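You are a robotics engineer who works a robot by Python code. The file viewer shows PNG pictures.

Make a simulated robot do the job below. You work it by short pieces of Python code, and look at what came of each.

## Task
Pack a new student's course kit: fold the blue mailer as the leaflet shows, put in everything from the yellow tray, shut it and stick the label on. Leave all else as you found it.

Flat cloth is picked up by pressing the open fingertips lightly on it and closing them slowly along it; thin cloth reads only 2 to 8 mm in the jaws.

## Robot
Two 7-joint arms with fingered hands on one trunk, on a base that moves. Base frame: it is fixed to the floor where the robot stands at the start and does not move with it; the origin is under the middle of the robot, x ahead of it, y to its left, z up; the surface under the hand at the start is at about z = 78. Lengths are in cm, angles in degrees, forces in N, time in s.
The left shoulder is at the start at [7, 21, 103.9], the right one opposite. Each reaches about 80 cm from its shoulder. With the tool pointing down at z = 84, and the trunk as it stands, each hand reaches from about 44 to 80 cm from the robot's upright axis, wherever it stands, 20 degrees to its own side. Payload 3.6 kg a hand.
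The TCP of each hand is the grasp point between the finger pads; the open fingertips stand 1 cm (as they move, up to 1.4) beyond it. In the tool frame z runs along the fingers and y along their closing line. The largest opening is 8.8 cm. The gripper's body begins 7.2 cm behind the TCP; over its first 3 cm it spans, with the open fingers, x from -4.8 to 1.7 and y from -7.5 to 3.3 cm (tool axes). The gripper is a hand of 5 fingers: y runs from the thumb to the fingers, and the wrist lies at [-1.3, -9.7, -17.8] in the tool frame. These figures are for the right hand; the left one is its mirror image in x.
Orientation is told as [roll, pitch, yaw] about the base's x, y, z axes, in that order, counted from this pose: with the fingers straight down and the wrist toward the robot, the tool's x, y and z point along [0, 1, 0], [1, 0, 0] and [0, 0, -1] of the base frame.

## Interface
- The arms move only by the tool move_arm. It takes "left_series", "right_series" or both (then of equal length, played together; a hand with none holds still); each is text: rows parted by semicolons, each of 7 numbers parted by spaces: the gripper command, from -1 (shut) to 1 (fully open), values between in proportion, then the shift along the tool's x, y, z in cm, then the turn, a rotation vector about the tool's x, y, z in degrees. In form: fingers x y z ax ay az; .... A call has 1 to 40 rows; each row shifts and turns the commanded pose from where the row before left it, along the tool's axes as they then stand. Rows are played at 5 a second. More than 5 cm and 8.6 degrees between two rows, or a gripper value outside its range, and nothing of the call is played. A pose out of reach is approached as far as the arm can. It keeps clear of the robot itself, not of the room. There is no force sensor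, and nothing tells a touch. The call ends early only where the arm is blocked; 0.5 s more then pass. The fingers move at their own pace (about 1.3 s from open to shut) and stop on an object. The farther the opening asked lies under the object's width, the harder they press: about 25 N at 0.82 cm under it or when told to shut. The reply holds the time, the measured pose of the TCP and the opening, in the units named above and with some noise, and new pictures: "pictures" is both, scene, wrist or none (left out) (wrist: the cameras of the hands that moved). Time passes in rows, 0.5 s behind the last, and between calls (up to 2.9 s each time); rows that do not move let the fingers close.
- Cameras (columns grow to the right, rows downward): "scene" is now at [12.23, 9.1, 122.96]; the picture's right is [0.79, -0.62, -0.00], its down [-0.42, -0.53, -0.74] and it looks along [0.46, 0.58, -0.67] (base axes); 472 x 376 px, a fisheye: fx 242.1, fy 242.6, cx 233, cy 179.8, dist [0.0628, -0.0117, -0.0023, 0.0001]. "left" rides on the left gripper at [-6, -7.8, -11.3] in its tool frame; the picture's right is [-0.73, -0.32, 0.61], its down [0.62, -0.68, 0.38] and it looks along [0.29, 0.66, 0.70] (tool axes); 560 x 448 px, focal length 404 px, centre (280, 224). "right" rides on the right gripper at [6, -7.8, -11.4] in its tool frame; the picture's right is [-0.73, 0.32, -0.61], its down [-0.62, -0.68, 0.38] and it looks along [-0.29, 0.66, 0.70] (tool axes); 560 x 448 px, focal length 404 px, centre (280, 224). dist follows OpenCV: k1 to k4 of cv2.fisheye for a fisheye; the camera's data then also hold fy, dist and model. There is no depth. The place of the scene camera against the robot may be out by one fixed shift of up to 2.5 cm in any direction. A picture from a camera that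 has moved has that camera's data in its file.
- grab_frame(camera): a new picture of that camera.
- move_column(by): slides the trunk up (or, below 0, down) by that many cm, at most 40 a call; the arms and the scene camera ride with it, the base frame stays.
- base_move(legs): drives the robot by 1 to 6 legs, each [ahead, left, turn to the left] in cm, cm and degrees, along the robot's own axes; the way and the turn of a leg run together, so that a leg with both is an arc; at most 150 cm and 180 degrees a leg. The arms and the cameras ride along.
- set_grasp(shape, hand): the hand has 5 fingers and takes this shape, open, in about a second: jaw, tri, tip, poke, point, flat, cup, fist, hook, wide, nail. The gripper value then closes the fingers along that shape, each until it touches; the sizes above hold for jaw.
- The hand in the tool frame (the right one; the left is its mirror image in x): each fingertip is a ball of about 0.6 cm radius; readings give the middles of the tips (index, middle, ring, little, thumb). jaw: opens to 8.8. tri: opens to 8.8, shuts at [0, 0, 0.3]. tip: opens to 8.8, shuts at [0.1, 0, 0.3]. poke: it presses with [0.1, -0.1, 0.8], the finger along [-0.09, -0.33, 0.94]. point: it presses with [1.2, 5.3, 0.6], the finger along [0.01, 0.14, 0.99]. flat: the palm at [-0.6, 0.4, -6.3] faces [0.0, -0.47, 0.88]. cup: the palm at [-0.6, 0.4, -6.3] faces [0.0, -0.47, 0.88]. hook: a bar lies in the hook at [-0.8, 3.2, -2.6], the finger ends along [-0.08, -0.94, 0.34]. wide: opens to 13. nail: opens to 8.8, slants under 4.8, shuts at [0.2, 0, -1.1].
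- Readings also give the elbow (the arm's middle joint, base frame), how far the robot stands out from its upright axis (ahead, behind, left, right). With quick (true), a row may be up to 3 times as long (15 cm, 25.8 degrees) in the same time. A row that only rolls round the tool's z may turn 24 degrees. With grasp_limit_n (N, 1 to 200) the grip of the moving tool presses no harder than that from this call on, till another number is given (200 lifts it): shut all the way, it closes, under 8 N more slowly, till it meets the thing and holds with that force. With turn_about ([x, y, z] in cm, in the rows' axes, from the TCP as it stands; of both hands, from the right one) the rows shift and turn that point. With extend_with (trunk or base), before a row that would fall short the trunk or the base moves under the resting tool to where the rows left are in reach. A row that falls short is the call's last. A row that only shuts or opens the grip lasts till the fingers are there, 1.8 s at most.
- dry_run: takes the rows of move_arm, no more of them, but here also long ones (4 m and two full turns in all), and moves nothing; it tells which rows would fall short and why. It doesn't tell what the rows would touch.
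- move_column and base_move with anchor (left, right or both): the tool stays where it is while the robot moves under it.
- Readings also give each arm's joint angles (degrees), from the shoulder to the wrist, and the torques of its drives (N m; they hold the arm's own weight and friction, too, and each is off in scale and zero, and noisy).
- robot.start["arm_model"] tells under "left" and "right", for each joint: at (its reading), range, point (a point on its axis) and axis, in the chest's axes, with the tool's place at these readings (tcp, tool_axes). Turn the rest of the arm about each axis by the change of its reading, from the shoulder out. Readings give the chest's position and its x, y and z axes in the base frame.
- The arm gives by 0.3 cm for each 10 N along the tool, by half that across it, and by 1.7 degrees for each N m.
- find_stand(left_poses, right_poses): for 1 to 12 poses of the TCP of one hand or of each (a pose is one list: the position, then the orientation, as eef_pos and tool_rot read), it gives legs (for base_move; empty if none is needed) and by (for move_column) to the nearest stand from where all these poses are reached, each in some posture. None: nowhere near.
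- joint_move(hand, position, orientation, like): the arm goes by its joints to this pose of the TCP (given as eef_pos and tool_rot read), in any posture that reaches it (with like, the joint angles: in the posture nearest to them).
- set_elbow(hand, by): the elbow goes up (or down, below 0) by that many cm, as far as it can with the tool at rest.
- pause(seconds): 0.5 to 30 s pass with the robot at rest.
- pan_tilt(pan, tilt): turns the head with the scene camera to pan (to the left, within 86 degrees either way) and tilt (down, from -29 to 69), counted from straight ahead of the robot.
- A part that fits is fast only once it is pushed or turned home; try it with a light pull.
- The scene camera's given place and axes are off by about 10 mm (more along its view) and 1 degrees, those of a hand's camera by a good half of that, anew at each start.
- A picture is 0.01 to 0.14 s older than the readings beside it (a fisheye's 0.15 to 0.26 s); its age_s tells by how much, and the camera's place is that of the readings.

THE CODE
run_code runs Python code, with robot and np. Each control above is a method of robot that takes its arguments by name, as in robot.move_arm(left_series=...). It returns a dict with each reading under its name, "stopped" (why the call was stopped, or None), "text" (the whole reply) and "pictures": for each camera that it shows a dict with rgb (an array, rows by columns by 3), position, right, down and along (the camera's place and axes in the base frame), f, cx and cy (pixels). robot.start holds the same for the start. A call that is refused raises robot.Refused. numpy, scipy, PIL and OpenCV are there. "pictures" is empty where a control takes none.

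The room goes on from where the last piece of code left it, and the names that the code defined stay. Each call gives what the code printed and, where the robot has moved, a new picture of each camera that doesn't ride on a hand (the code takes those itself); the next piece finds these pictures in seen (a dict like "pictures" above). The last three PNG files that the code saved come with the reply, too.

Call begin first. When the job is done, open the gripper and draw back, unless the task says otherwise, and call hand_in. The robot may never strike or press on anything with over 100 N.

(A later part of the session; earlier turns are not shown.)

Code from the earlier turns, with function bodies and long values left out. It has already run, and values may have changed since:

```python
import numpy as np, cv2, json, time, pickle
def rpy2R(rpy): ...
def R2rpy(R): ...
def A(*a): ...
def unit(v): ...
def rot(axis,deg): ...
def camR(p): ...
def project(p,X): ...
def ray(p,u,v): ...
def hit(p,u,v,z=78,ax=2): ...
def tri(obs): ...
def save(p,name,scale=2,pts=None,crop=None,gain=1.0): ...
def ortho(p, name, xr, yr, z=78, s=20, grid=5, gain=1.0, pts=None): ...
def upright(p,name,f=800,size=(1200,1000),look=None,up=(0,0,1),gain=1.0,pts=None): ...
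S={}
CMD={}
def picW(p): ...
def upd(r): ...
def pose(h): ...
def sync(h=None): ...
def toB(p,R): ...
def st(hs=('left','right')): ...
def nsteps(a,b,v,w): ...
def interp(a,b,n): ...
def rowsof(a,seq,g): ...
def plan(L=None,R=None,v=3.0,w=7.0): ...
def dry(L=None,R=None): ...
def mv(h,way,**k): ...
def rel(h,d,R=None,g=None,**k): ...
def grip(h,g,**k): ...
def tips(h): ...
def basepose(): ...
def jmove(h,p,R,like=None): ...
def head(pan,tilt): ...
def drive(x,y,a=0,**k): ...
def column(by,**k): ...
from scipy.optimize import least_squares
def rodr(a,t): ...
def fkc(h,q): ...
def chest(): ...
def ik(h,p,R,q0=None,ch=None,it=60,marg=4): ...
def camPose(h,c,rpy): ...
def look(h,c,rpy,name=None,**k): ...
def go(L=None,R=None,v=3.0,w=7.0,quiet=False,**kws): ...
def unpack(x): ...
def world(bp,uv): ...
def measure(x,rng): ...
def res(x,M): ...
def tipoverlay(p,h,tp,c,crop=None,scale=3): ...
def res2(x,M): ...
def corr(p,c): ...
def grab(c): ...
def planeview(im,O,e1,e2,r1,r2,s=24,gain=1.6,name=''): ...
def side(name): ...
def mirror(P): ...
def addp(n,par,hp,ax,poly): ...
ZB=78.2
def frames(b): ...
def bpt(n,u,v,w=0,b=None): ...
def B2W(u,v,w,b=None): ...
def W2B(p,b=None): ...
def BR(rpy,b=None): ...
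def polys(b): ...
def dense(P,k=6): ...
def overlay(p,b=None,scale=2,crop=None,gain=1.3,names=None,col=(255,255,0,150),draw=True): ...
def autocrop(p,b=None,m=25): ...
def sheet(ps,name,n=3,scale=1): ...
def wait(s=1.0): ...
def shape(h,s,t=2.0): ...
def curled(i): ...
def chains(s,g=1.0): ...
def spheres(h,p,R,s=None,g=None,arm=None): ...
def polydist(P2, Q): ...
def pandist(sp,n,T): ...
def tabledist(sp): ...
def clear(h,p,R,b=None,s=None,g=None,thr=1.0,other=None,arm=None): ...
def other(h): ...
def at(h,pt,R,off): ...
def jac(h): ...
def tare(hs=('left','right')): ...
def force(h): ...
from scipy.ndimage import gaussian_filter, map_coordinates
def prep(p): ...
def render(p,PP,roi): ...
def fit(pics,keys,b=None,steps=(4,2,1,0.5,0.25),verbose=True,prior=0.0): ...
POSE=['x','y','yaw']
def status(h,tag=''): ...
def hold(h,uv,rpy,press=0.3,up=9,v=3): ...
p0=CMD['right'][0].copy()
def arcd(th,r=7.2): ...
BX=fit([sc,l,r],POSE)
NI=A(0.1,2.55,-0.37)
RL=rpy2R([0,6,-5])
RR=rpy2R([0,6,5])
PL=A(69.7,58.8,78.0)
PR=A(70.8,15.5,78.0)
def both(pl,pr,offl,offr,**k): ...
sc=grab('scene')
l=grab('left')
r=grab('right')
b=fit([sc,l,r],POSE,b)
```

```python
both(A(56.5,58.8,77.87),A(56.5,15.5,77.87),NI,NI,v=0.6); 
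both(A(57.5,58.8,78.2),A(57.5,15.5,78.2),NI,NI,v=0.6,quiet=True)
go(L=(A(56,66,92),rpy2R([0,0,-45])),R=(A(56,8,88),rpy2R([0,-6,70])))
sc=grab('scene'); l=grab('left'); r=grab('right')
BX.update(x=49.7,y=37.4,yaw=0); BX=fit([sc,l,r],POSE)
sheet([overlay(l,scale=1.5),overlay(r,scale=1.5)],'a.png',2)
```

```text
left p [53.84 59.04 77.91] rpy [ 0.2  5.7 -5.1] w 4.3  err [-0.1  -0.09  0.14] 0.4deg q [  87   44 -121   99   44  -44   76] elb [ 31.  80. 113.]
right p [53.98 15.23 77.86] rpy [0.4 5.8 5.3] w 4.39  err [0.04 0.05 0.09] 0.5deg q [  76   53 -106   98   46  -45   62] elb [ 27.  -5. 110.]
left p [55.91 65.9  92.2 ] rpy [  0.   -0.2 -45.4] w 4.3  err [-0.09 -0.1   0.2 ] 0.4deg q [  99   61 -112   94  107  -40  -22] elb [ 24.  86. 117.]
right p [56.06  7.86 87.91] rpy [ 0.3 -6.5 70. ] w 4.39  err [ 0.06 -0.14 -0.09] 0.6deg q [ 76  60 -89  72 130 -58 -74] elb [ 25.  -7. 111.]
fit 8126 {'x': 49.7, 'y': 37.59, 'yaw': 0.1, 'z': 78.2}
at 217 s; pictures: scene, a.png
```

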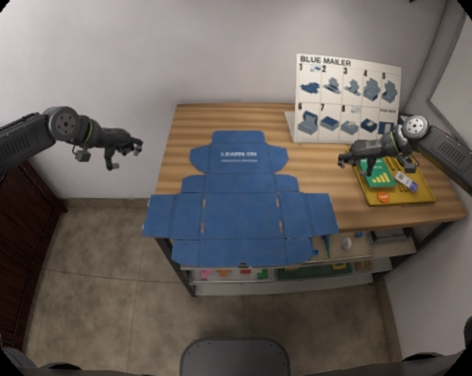

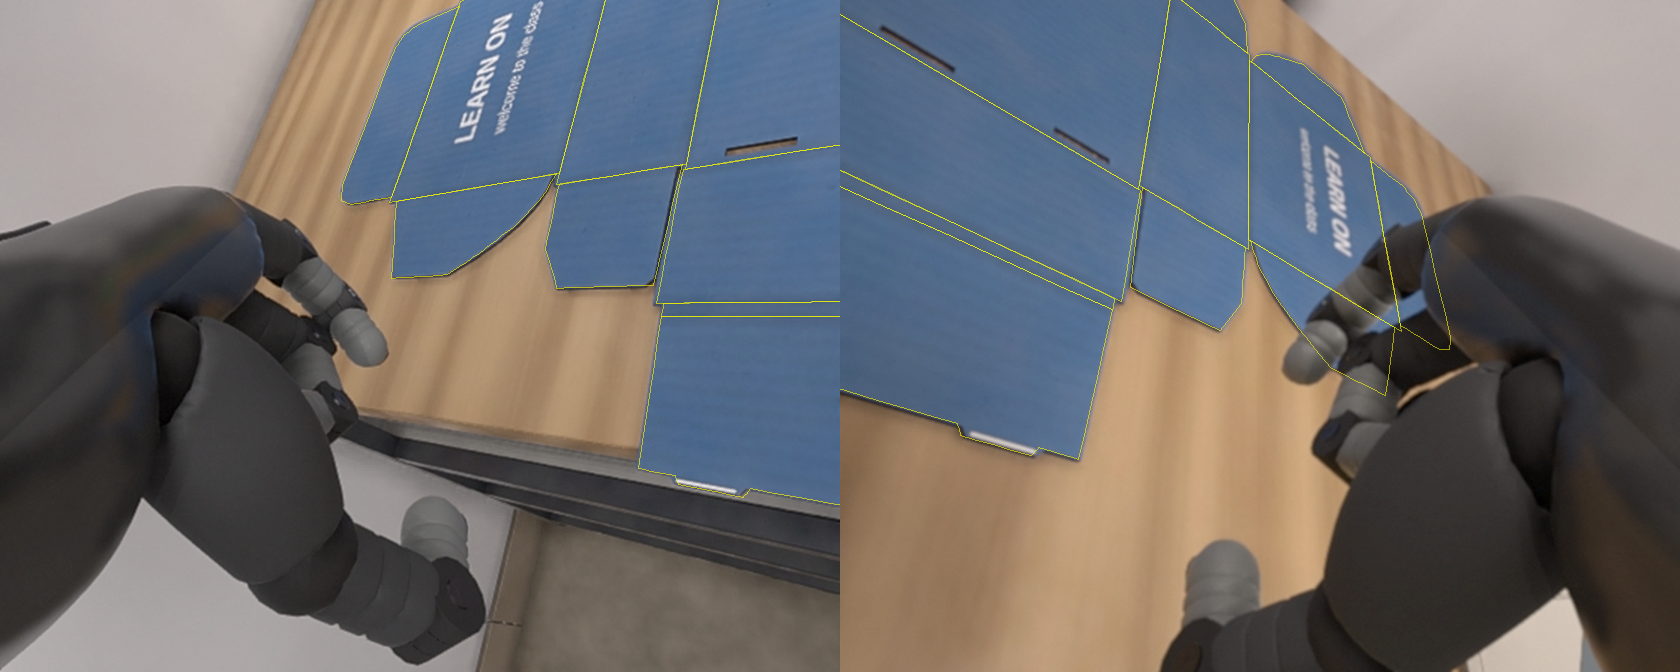

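```python
lib8=r'''
FM=A(-1.0,8.9,-1.6)     # flat: middle tip
PT=A(1.12,5.0,0.15)     # point: index tip
POKE=A(0.15,0,0.2)
def onpanel(n,u,v,side,b=None,r=0.6,**ang):
    bb=dict(b or BX); bb.update(ang); return bpt(n,u,v,(r+0.02) if side>0 else -(r+0.17),bb),bb
def check(h,way,s=None,oth=None,thr=0.6,step=1,ch=None,q0=None):
    q=q0
    for k,w in enumerate(way):
        q,ep,er,pts=ik(h,w[0],w[1],q,ch=ch); bb=w[3] if len(w)>3 else BX
        if k%step==0 or k==len(way)-1 or ep>0.1: print(k,w[0].round(1),'ik',round(ep,2),round(er,1),q.round().astype(int),clear(h,w[0],w[1],bb,s,w[2] if len(w)>2 else None,thr,oth,arm=pts))
def strip(way): return [w[:3] for w in way]
def snap(cams=('scene','left','right')): return [grab(c) for c in cams]
def show(ps,b=None,name='a.png',draw=True,gain=1.3):
    ims=[]
    for p in ps:
        if p['cam']=='scene':
            c=autocrop(p,b,22); ims.append(overlay(p,b,min(840/(c[2]-c[0]),672/(c[3]-c[1])),c,draw=draw,gain=gain))
        else: ims.append(overlay(p,b,1.5,draw=draw,gain=gain))
    sheet(ims,name,2 if len(ims)>1 else 1)
def press(h,p,R,dz=0.25,up=8,g=None,v=3):
    mv(h,[(p+A(0,0,up),R,g),(p+A(0,0,1),R)],v=v,quiet=True); tare([h]); mv(h,(p-A(0,0,dz),R),v=0.6,quiet=True); status(h,'press')
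'''
open('lib8.py','w').write(lib8); exec(lib8)
drive(-10,37,0)
shape('left','jaw',0); shape('right','flat')
RL=BR((0,0,-80)); PLh=B2W(3.0,3,0.95)
Rr=BR((0,-20,15))
def frontway(a0,a1,step=8,r=5.4,v=-3):
    out=[]
    for a in np.linspace(a0,a1,int(abs(a1-a0)/step)+2):
        P,bb=onpanel('F',-7.15-r,v,-1,F=a); bb['F']=max(a,BX['F']); out.append((at('right',P,Rr,FM),Rr,None,bb))
    return out
check('left',[(PLh,RL)])
check('right',frontway(-20,130,20),oth=spheres('left',PLh,RL))
```

```text
base [-9.73 37.58  0.1 ] None
0 [52.7 40.6 79.2] ik 0.0 0.0 [ 67  10 -76  38 102 -58 -66] {'base': 'middle 0.1', 'table': 'middle 0.3'}
0 [29.9 33.5 71.1] ik 0.0 0.0 [ -1  27 -53 113 -30 -51  57] {}
1 [29.4 33.5 72.8] ik 0.0 0.0 [ -5  25 -48 117 -28 -52  51] {'F': 'ring -0.7'}
2 [29.4 33.5 74.5] ik 0.0 0.0 [ -7  23 -45 120 -26 -53  45] {'F': 'middle -0.2'}
3 [29.9 33.5 76.2] ik 0.0 0.0 [ -8  20 -42 123 -23 -55  39] {'F': 'middle 0.0'}
4 [31.  33.5 77.6] ik 0.0 0.0 [ -7  18 -39 124 -20 -57  34] {'F': 'middle 0.0'}
5 [32.5 33.5 78.6] ik 0.0 0.0 [ -5  16 -38 123 -17 -58  31] {'F': 'middle 0.0'}
6 [34.2 33.5 79.1] ik 0.0 0.0 [ -2  15 -37 121 -15 -59  30] {'F': 'middle 0.0'}
7 [36.  33.5 79. ] ik 0.0 0.0 [  1  15 -36 118 -13 -58  30] {'F': 'middle 0.0'}
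8 [37.6 33.5 78.3] ik 0.0 0.0 [  4  16 -37 115 -12 -57  31] {'F': 'middle 0.0'}
at 222 s; pictures: scene
```

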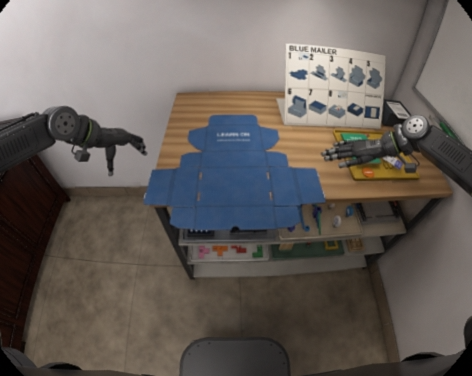

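```python
press('left',PLh,RL,dz=0.35)
w=frontway(-20,60)
mv('right',[(A(35,20,88),Rr),(w[0][0]+A(-5,0,8),Rr),(w[0][0]+A(-5,0,-0.5),Rr),(w[0][0]+A(0,0,-0.5),Rr)],v=3); tare(['right'])
mv('right',strip(w),v=1.0); status('right'); status('left')
ps=snap(); BX['F']=60; BX=fit(ps,POSE+['F']); show(ps)
```

```text
press left p [52.59 40.67 79.22] err [-0.11  0.07  0.42] F [-0.1  1.4  7.1] idx [-0.49  4.91  0.16] th [-0.05 -4.97  0.13]
right p [29.78 33.3  70.84] rpy [ -0.1 -19.8  15.5] w 0.0  err [-0.16 -0.18  0.26] 0.4deg q [ 21  36 -80 113 -29 -62  81] elb [ 7.  1. 91.]
right p [30.99 33.43 77.93] rpy [ -0.1 -19.7  15.5] w 0.0  err [-0.4  -0.06 -0.01] 0.4deg q [ 27  38 -78 124 -19 -70  73] elb [10. -0. 92.]
 right p [30.99 33.43 77.93] err [-0.4  -0.06 -0.01] F [-5.3  0.1 -4.1] idx [ 0.94  8.07 -2.14] th [ 3.39  4.65 -3.89]
 left p [52.71 40.65 79.67] err [0.02 0.06 0.87] F [ 1.3  1.3 16.6] idx [-0.48  4.95  0.2 ] th [ 0.04 -5.19  0.12]
fit 12849 {'x': 50.58, 'y': 37.84, 'yaw': -0.4, 'z': 78.2, 'F': 37.5}
at 235 s; pictures: scene, a.png
```

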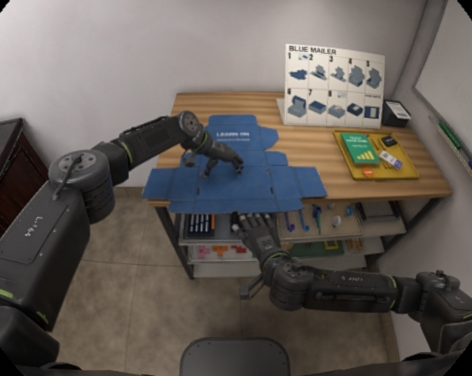

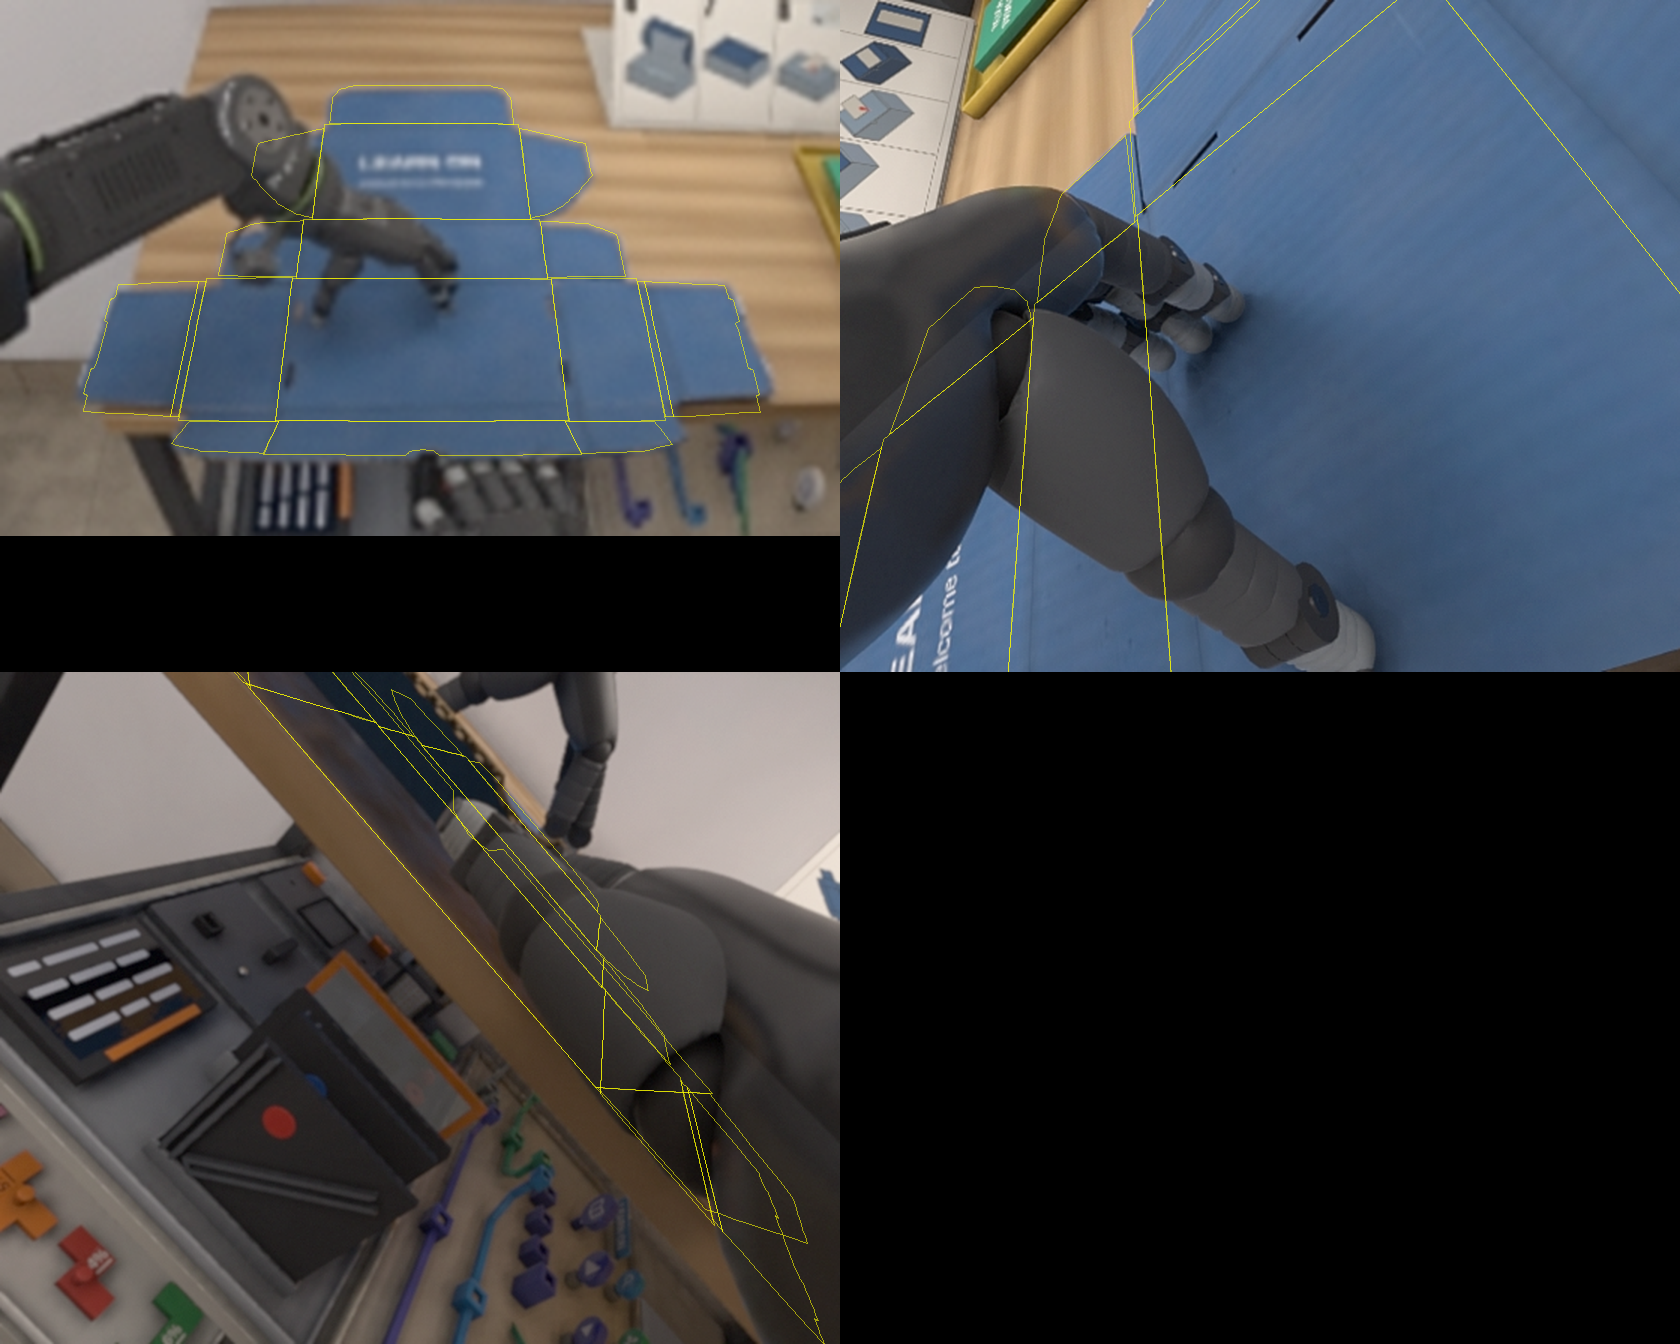

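```python
b=dict(BX); b.update(x=49.8,y=37.6,yaw=0,ry=8,B=8,z=ZB+1.0,F=25)
b=fit(ps,POSE+['F',{'ry':1,'B':0.3,'z':0.75}],b); show(ps[:2],b,'a.png')
rel('right',(-4,0,-2.5),v=1); rel('right',(-3,0,0)); status('left')
mv('left',(PLh+A(0,0,7),RL))
mv('right',[(A(22,25,90),Rr),(A(36,16,92),rpy2R([0,0,45]))])
ps=snap(); BX.update(x=49.8,y=37.6,yaw=0,F=10); BX=fit(ps,POSE+['F']); show(ps,None,'b.png')
```

```text
fit 10454 {'x': 49.92, 'y': 37.66, 'yaw': 0.6, 'z': 79.31, 'ry': 8.9, 'F': 19.5, 'B': 8.9}
right p [27.05 33.51 75.4 ] rpy [ -0.1 -19.8  15.4] w 0.0  err [-0.34  0.03 -0.04] 0.3deg q [ 21  38 -80 125 -28 -70  76] elb [ 7. -0. 91.]
right p [24.15 33.44 75.55] rpy [ -0.1 -19.9  15.4] w 0.0  err [-0.24 -0.05  0.11] 0.3deg q [ 17  39 -81 128 -32 -72  76] elb [ 5. -0. 91.]
 left p [52.66 40.69 79.09] err [-0.03  0.1   0.29] F [0.9 0.9 7.5] idx [-0.51  4.86  0.26] th [-0.02 -4.97  0.13]
left p [52.58 40.7  86.34] rpy [  0.1   0.2 -79.9] w 8.65  err [-0.11  0.11  0.19] 0.2deg q [ 82  16 -98  51 122 -53 -59] elb [ 27.  65. 111.]
NOTE: ['right hand out of reach, approached as far as the arm can: row 3 (row 3: joint 4 at its end (1 is at the shoulder); short by 0.6 cm and 0.0 degrees)']
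STOPPED: None
right p [23.09 29.34 82.38] rpy [ -0.1 -19.8  15.4] w 0.0  err [-12.91  13.34  -9.62] 35.5deg q [  7  46 -66 144 -27 -74  64] elb [ 1. -4. 93.]
fit 13906 {'x': 49.8, 'y': 37.48, 'yaw': 0.9, 'z': 78.2, 'F': 10.5}
at 242 s; pictures: scene, a.png, b.png
```

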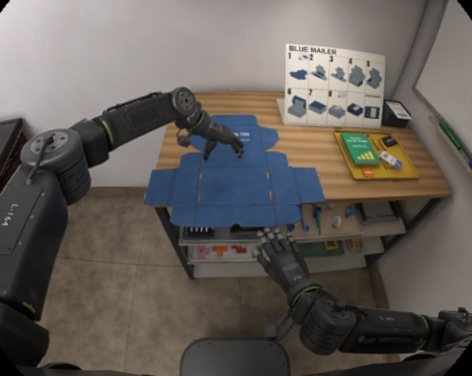

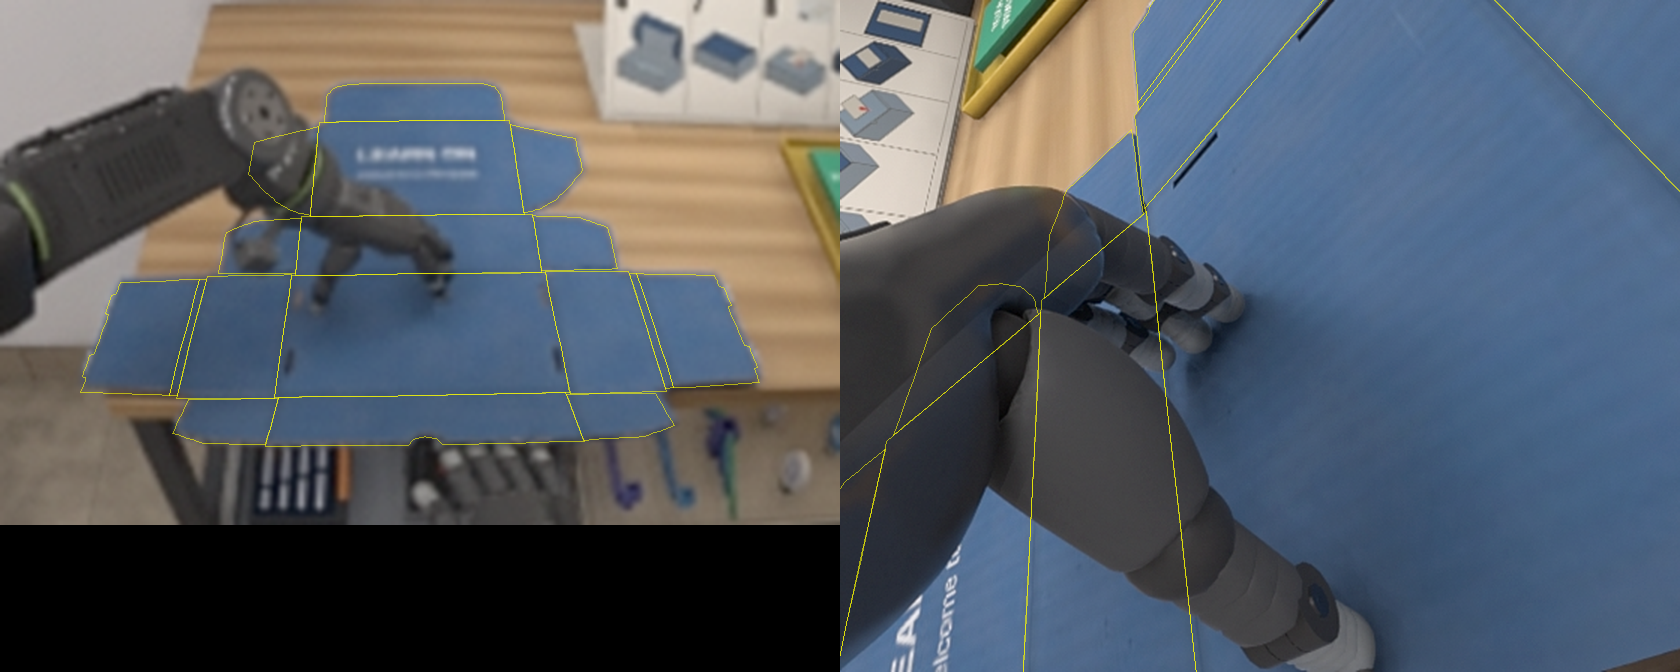

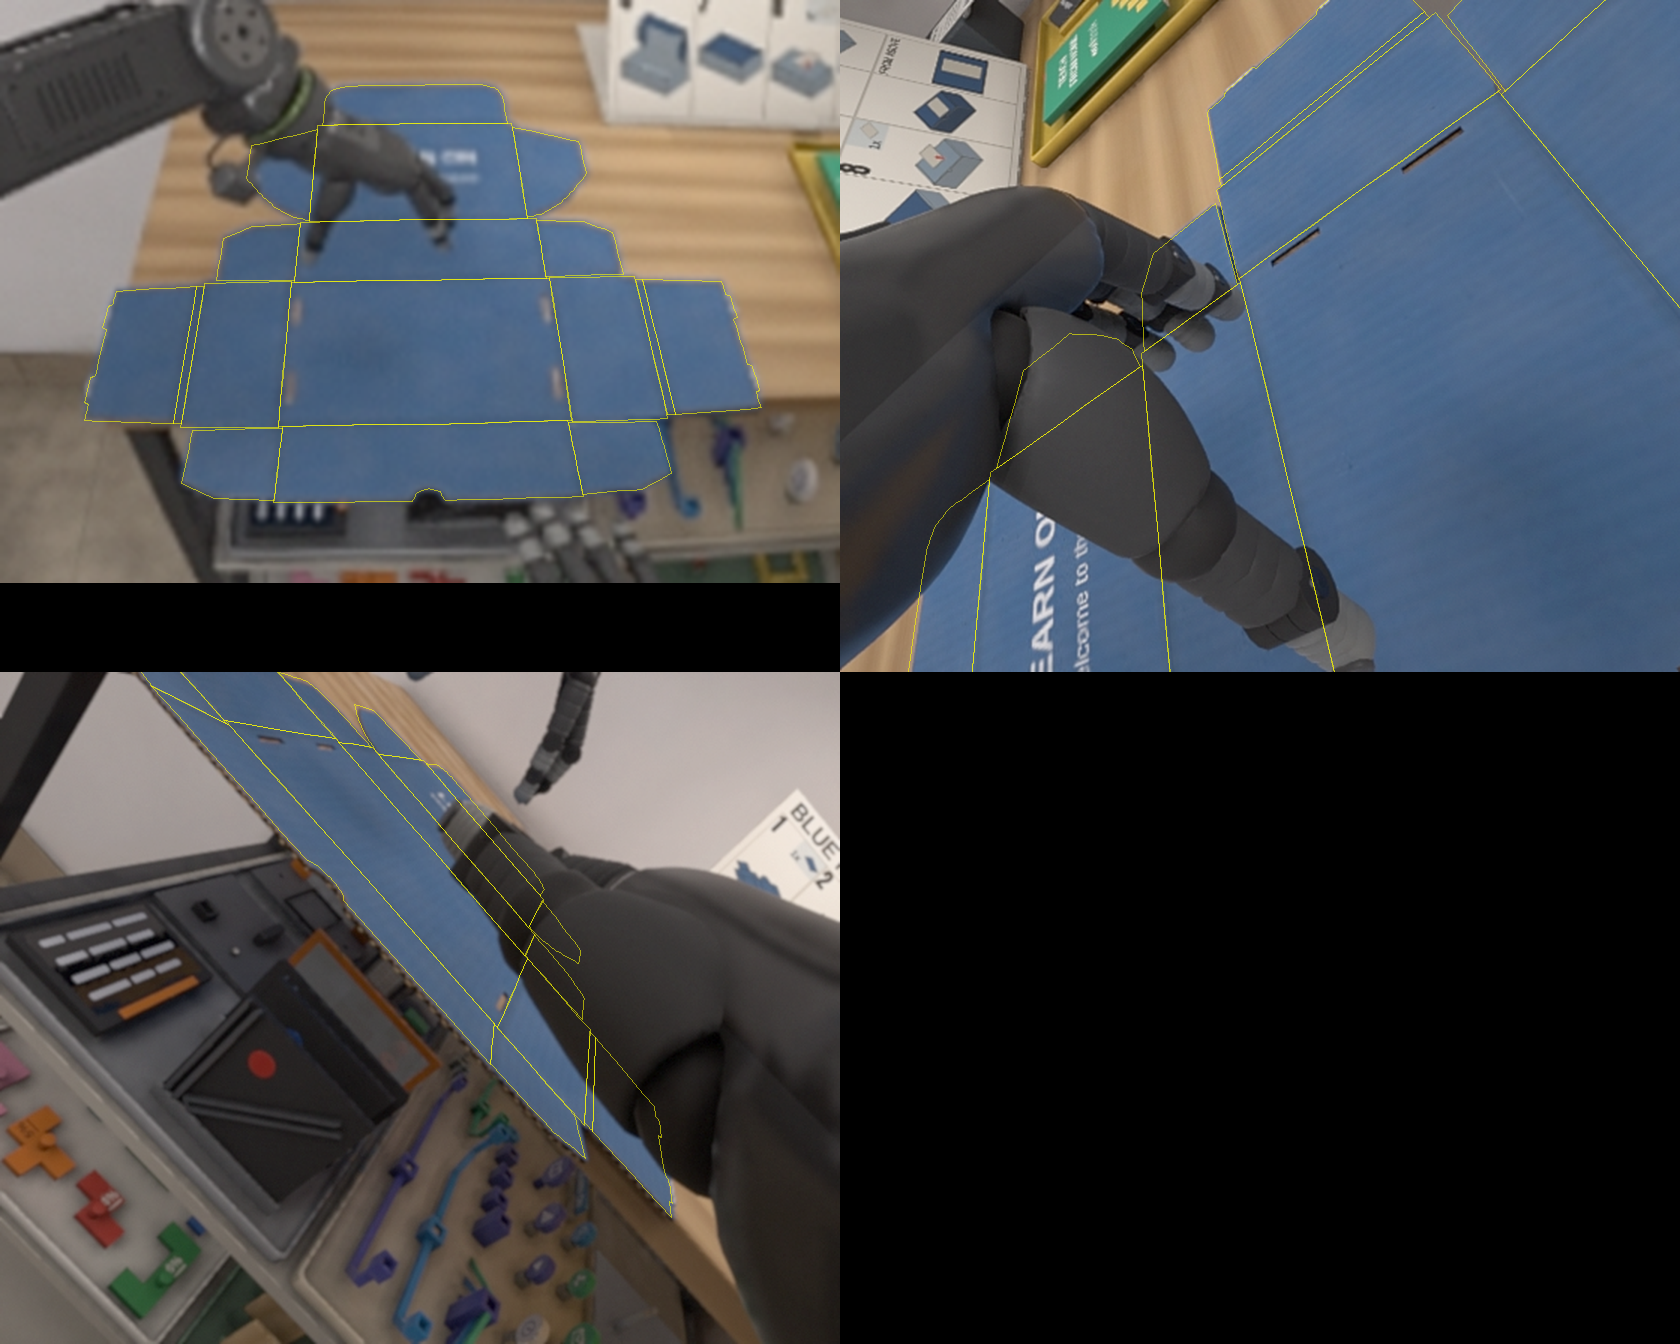

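```python
RL=BR((0,0,-85)); PLh=B2W(-2.0,3.5,0.95)
press('left',PLh,RL,dz=0.55,up=4)
Rr=BR((0,-20,15))
w=frontway(-8,95,r=5.6)
mv('right',[(w[0][0]+A(-4,0,5),Rr),(w[0][0]+A(-4,0,-0.5),Rr),(w[0][0]+A(0,0,-0.5),Rr)],v=3); tare(['right'])
for a0,a1 in ((-8,40),(40,70),(70,95)):
    mv('right',strip(frontway(a0,a1,r=5.6)),v=1.0,quiet=True); status('right',a1); status('left')
ps=snap(); b=dict(BX); b['F']=90; b=fit(ps,POSE+['F'],b); show(ps,b)
```

```text
press left p [47.48 41.02 79.14] err [-0.26  0.07  0.54] F [0.4 0.1 8.7] idx [-0.51  4.86  0.26] th [-0.02 -4.97  0.13]
right p [29.5  33.4  71.45] rpy [  0.1 -20.2  15.8] w 0.0  err [ 0.03  0.3  -0.16] 0.2deg q [ 10  34 -66 114 -30 -57  70] elb [ 3.  2. 89.]
40 right p [30.09 33.33 76.47] err [-0.03  0.22 -0.19] F [-1.8  0.1 -6.7] idx [ 0.94  7.92 -1.84] th [ 3.39  4.65 -3.89]
 left p [47.6  40.98 79.3 ] err [-0.15  0.04  0.7 ] F [ 0.5 -0.6  9.4] idx [-0.51  4.86  0.26] th [ 0.01 -4.97  0.09]
70 right p [32.15 33.25 78.55] err [-0.12  0.1  -0.1 ] F [-4.4  0.6 -4.5] idx [ 0.94  7.92 -1.84] th [ 3.39  4.65 -3.89]
 left p [47.59 41.   79.11] err [-0.15  0.05  0.51] F [ 2.5 -0.7  9.2] idx [-0.51  4.86  0.26] th [ 0.01 -4.97  0.09]
95 right p [34.68 33.36 79.33] err [0.05 0.18 0.03] F [-6.2  0.2 -1.2] idx [ 1.    7.94 -1.82] th [ 3.39  4.65 -3.89]
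 left p [47.74 40.83 79.08] err [-0.   -0.11  0.48] F [ 3.1 -0.9  8.9] idx [-0.51  4.86  0.26] th [ 0.01 -4.97  0.09]
fit 16720 {'x': 49.92, 'y': 37.41, 'yaw': 1.6, 'z': 78.2, 'F': 84.5}
at 252 s; pictures: scene, a.png
```

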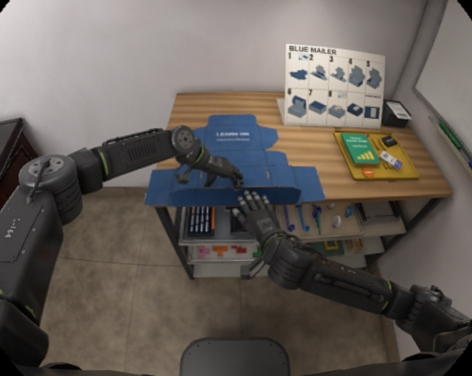

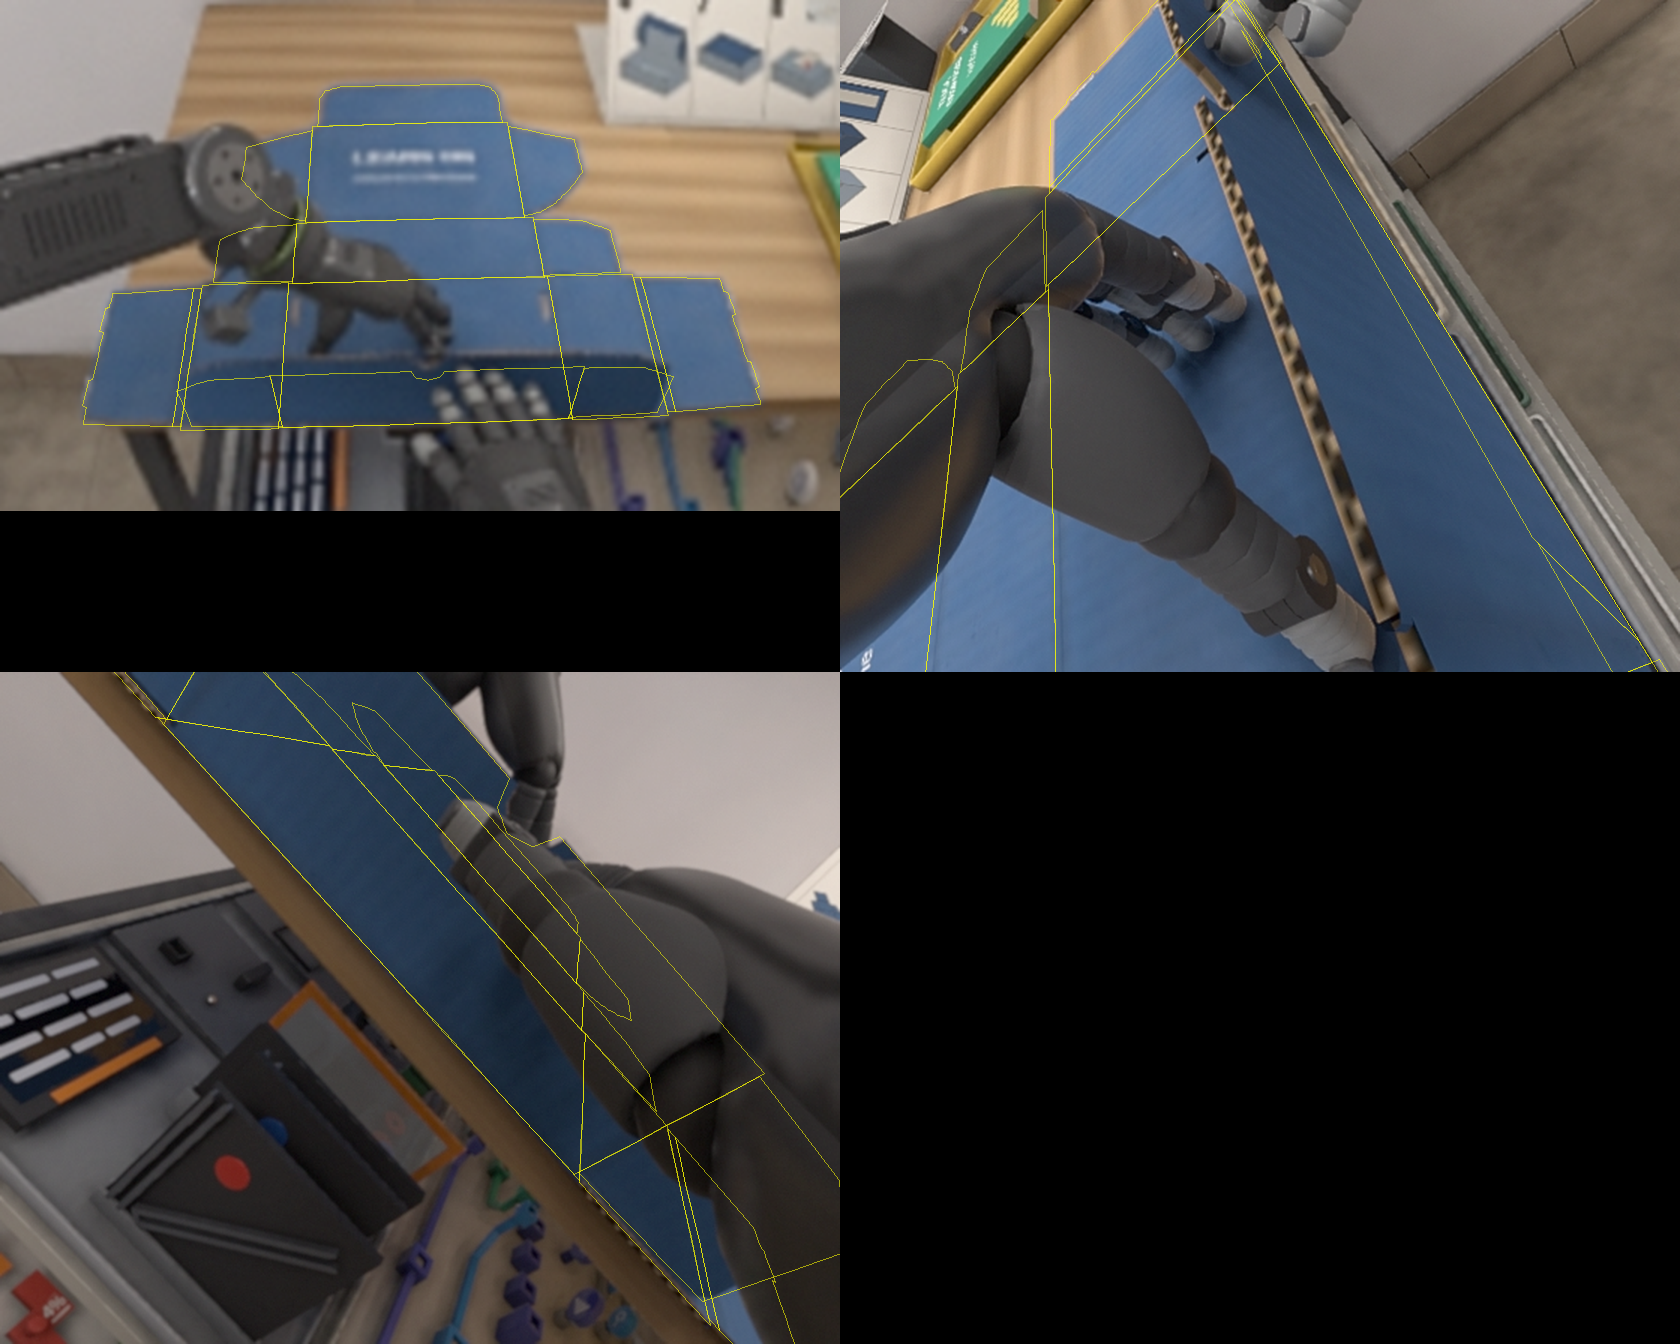

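```python
lib9=r'''
def solve(obs,keys,b=None,verbose=True,w=-0.08):
    b=dict(b or BX); x0=np.array([b[k] for k in keys])
    def f(x):
        bb=dict(b); bb.update(zip(keys,x)); T=frames(bb); out=[]
        for o in obs:
            p,px,n=o[:3]; R,t=T[n]; a=R@A(o[3][0],o[3][1],w)+t
            if len(o)==4: out+=list(project(p,a)[0]-px)
            else:
                c=R@A(o[4][0],o[4][1],w)+t; nn=unit(np.cross(a-p['position'],c-p['position'])); out.append(nn@ray(p,*px)*p['f'])
        return np.r_[out,(x-x0)*1e-3]
    s=least_squares(f,x0); b.update(zip(keys,[float(v) for v in s.x]))
    if verbose: print({k:round(b[k],2) for k in keys},'res',np.round(s.fun[:-len(keys)],1))
    return b
def edgeprep(p):
    if 'em' in p: return
    f=p['rgb'].astype(np.float32); s=(f[...,2]-f[...,0])/(f[...,2]+f[...,0]+25); l=np.log(f.mean(2)+10)
    def g(a): return cv2.Sobel(a,cv2.CV_32F,1,0)/8,cv2.Sobel(a,cv2.CV_32F,0,1)/8
    p['em']=(g(gaussian_filter(s,1.0)),g(gaussian_filter(l,1.0)))
'''
open('lib9.py','w').write(lib9); exec(lib9)
FTOP=('F',(-14.38,-10),(-14.38,10))
b=solve([(ps[1],A(307,213),*FTOP)],['F'],b)
mv('right',strip(frontway(95,50,r=5.6)),v=1.5,quiet=True); rel('right',(-2,-3,3))
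ps=snap(); t0=S['time_s']; wait(10); l2=grab('left'); print(t0,S['time_s'])
b['F']=75
show([ps[0],ps[1],l2,ps[2]],b)
```

```text
{'F': 93.12} res [0.]
right p [28.7  30.28 80.42] rpy [  0.2 -20.4  15.8] w 0.0  err [-0.02  0.16 -0.03] 0.4deg q [ 12  43 -63 134 -19 -67  63] elb [ 4. -3. 92.]
254.5 264.5
at 264 s; pictures: scene, a.png
```

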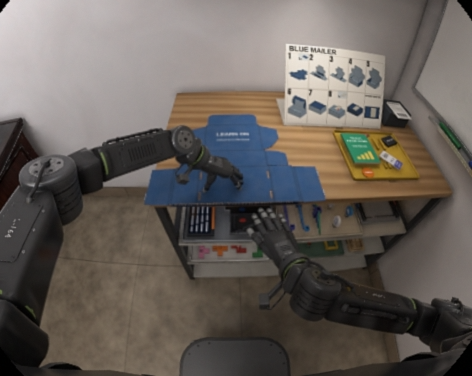

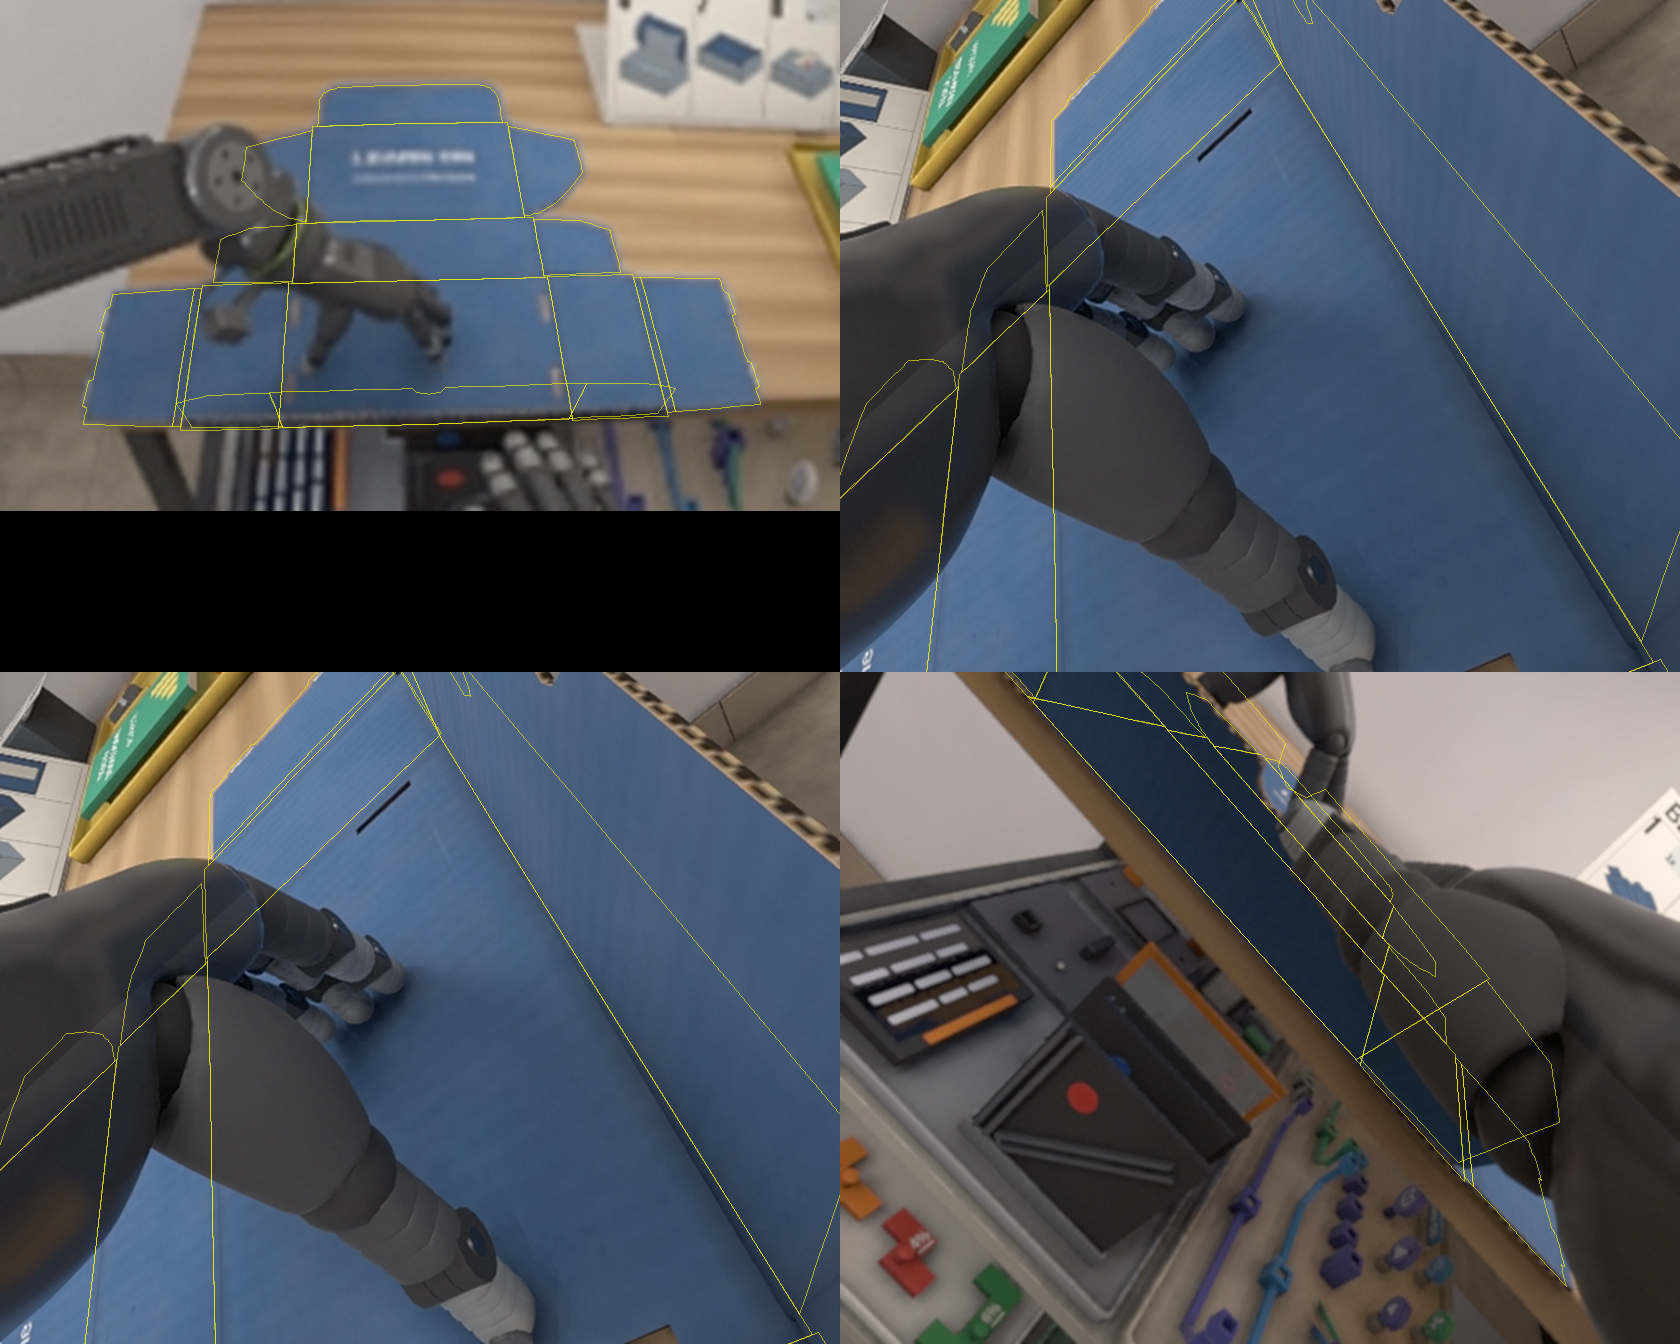

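```python
b=solve([(l2,A(1560-840,93)/1.5,*FTOP)],['F'],b); BX=dict(b)
mv('left',(PLh+A(0,0,1.5),None),quiet=True)
PLh=B2W(0.0,3.5,0.95); press('left',PLh,RL,dz=0.6,up=1.5)
w=frontway(50,122,r=5.6)
check('right',w[-1:],oth=other('right')); check('left',[(PLh,RL,None,w[-1][3])],thr=2)
mv('right',strip(w),v=1.0,quiet=True); status('right'); status('left'); wait(1)
l1=grab('left')
mv('right',strip(frontway(122,70,r=5.6)),v=1.5,quiet=True); rel('right',(-2,-2,2))
ps=snap(); b['F']=122; b2=dict(b); b2['F']=90
sheet([overlay(l1,b,1.5),overlay(ps[1],b2,1.5)],'a.png',2)
```

```text
{'F': 63.94} res [-0.]
press left p [49.69 40.87 79.11] err [-0.14 -0.04  0.56] F [-0.7  1.   8.2] idx [-0.51  4.86  0.26] th [ 0.01 -4.97  0.09]
0 [37.4 33.1 78.8] ik 0.0 0.0 [ 19  30 -56 116 -10 -60  53] {'F': 'middle 0.0'}
0 [49.8 40.9 79.2] ik 0.0 0.0 [ 66  16 -78  50 102 -58 -63] {'base': 'middle 0.1', 'F': 'thumb 1.7', 'Sl': 'thumb 1.8', 'table': 'middle 0.3'}
 right p [37.36 33.14 78.87] err [-0.03  0.05  0.06] F [-9.4 -0.8 -1.5] idx [ 0.92  7.93 -1.93] th [ 3.39  4.65 -3.89]
 left p [49.96 40.91 79.11] err [0.14 0.   0.56] F [ 2.2 -0.4  8.5] idx [-0.51  4.86  0.26] th [ 0.01 -4.97  0.09]
right p [30.34 30.93 80.5 ] rpy [  0.1 -20.4  15.7] w 0.0  err [-0.1  -0.02 -0.15] 0.4deg q [ 16  40 -63 131 -17 -67  62] elb [ 6. -1. 92.]
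at 275 s; pictures: scene, a.png
```

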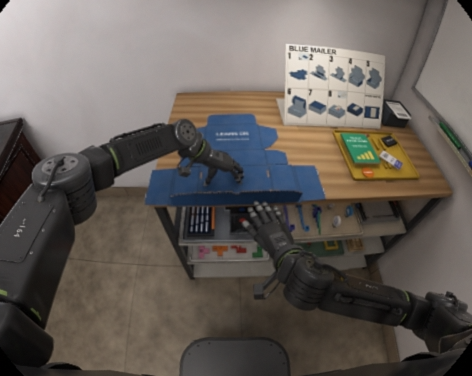

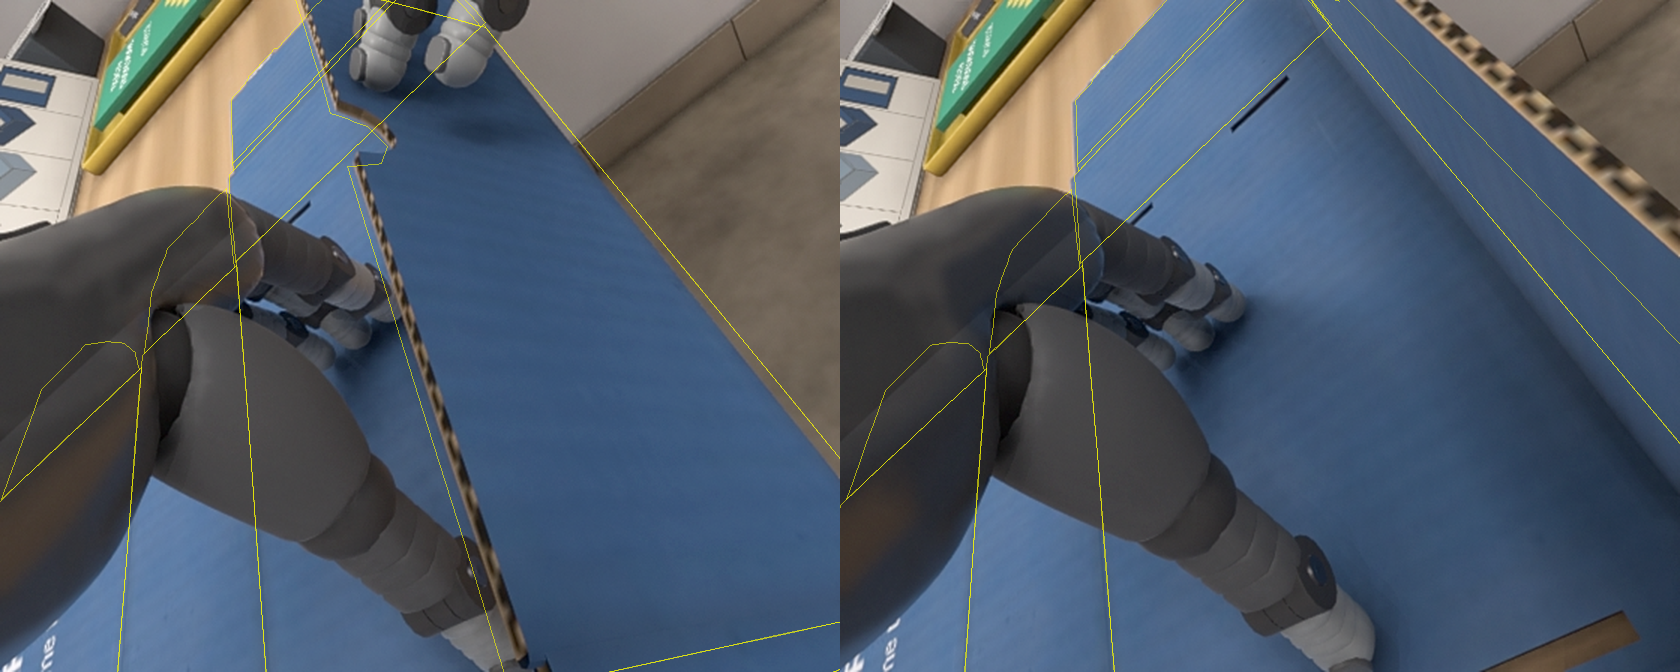

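```python
def px(u,v,k=0,s=1.5): return A(u-840*(k%2),v-672*(k//2))/s
b2=solve([(ps[1],px(1259,103,1),'base',(-3.72,-10.2)),(ps[1],px(1632,622,1),'base',(-5.15,10.2)),(ps[1],px(1530,107,1),*FTOP)],POSE+['F'],b2,w=0)
b.update({k:b2[k] for k in POSE})
b=solve([(l1,px(440,410),*FTOP)],['F'],b)
print(fit([ps[0],ps[2]],POSE+['F'],b2))
```

```text
{'x': 50.2, 'y': 37.18, 'yaw': 1.85, 'F': 83.86} res [-1.2 -1.2  0.1  0.2 -0. ]
{'F': 116.41} res [-0.]
fit 8011 {'x': 50.08, 'y': 37.43, 'yaw': 2.2, 'z': 78.2, 'F': 78.9}
{'x': 50.07961011751511, 'y': 37.433669967654815, 'yaw': 2.151737171997962, 'z': 78.2, 'rx': 0, 'ry': 0, 'F': 78.86185363667602, 'B': 0.0, 'L': 0.0, 'T': 0.0, 'Fl': 0.0, 'Bl': 0.0, 'Wl': 0.0, 'Sl': 0.0, 'Pl': 0.0, 'Il': 0.0, 'Fr': 0.0, 'Br': 0.0, 'Wr': 0.0, 'Sr': 0.0, 'Pr': 0.0, 'Ir': 0.0}
at 275 s; pictures: none, as the robot has not moved
```

```python
BX=dict(b2); BX.update(x=50.15,y=37.28,yaw=2.0)
rel('left',(0,0,-0.3),quiet=True); status('left')
Rr=BR((0,-20,15))
mv('right',strip(frontway(70,125,r=5.7)),v=1.0,quiet=True); status('right'); status('left')
l1=grab('left')
mv('right',strip(frontway(125,72,r=5.7)),v=1.5,quiet=True); rel('right',(-2,-2,2))
ps=snap(); b=dict(BX); b['F']=122; BX['F']=89
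sheet([overlay(l1,b,1.5),overlay(ps[1],BX,1.5)],'a.png',2)
```

```text
left p [49.95 40.76 79.15] err [ 0.13 -0.16  0.9 ] F [ 3.  -3.2 13.7] idx [-0.51  4.86  0.26] th [ 0.01 -4.97  0.09]
 right p [37.75 32.93 78.98] err [-0.23  0.13  0.22] F [-7.9 -0.8  0.6] idx [ 0.87  7.87 -1.82] th [ 3.39  4.65 -3.89]
 left p [49.94 40.76 79.15] err [ 0.12 -0.15  0.9 ] F [ 2.3 -3.2 14. ] idx [-0.51  4.86  0.26] th [ 0.01 -4.97  0.09]
right p [30.72 30.68 80.75] rpy [  0.2 -20.4  16.8] w 0.0  err [-0.13  0.06 -0.09] 0.5deg q [ 16  42 -62 131 -15 -66  61] elb [ 5. -2. 92.]
at 282 s; pictures: scene, a.png
```

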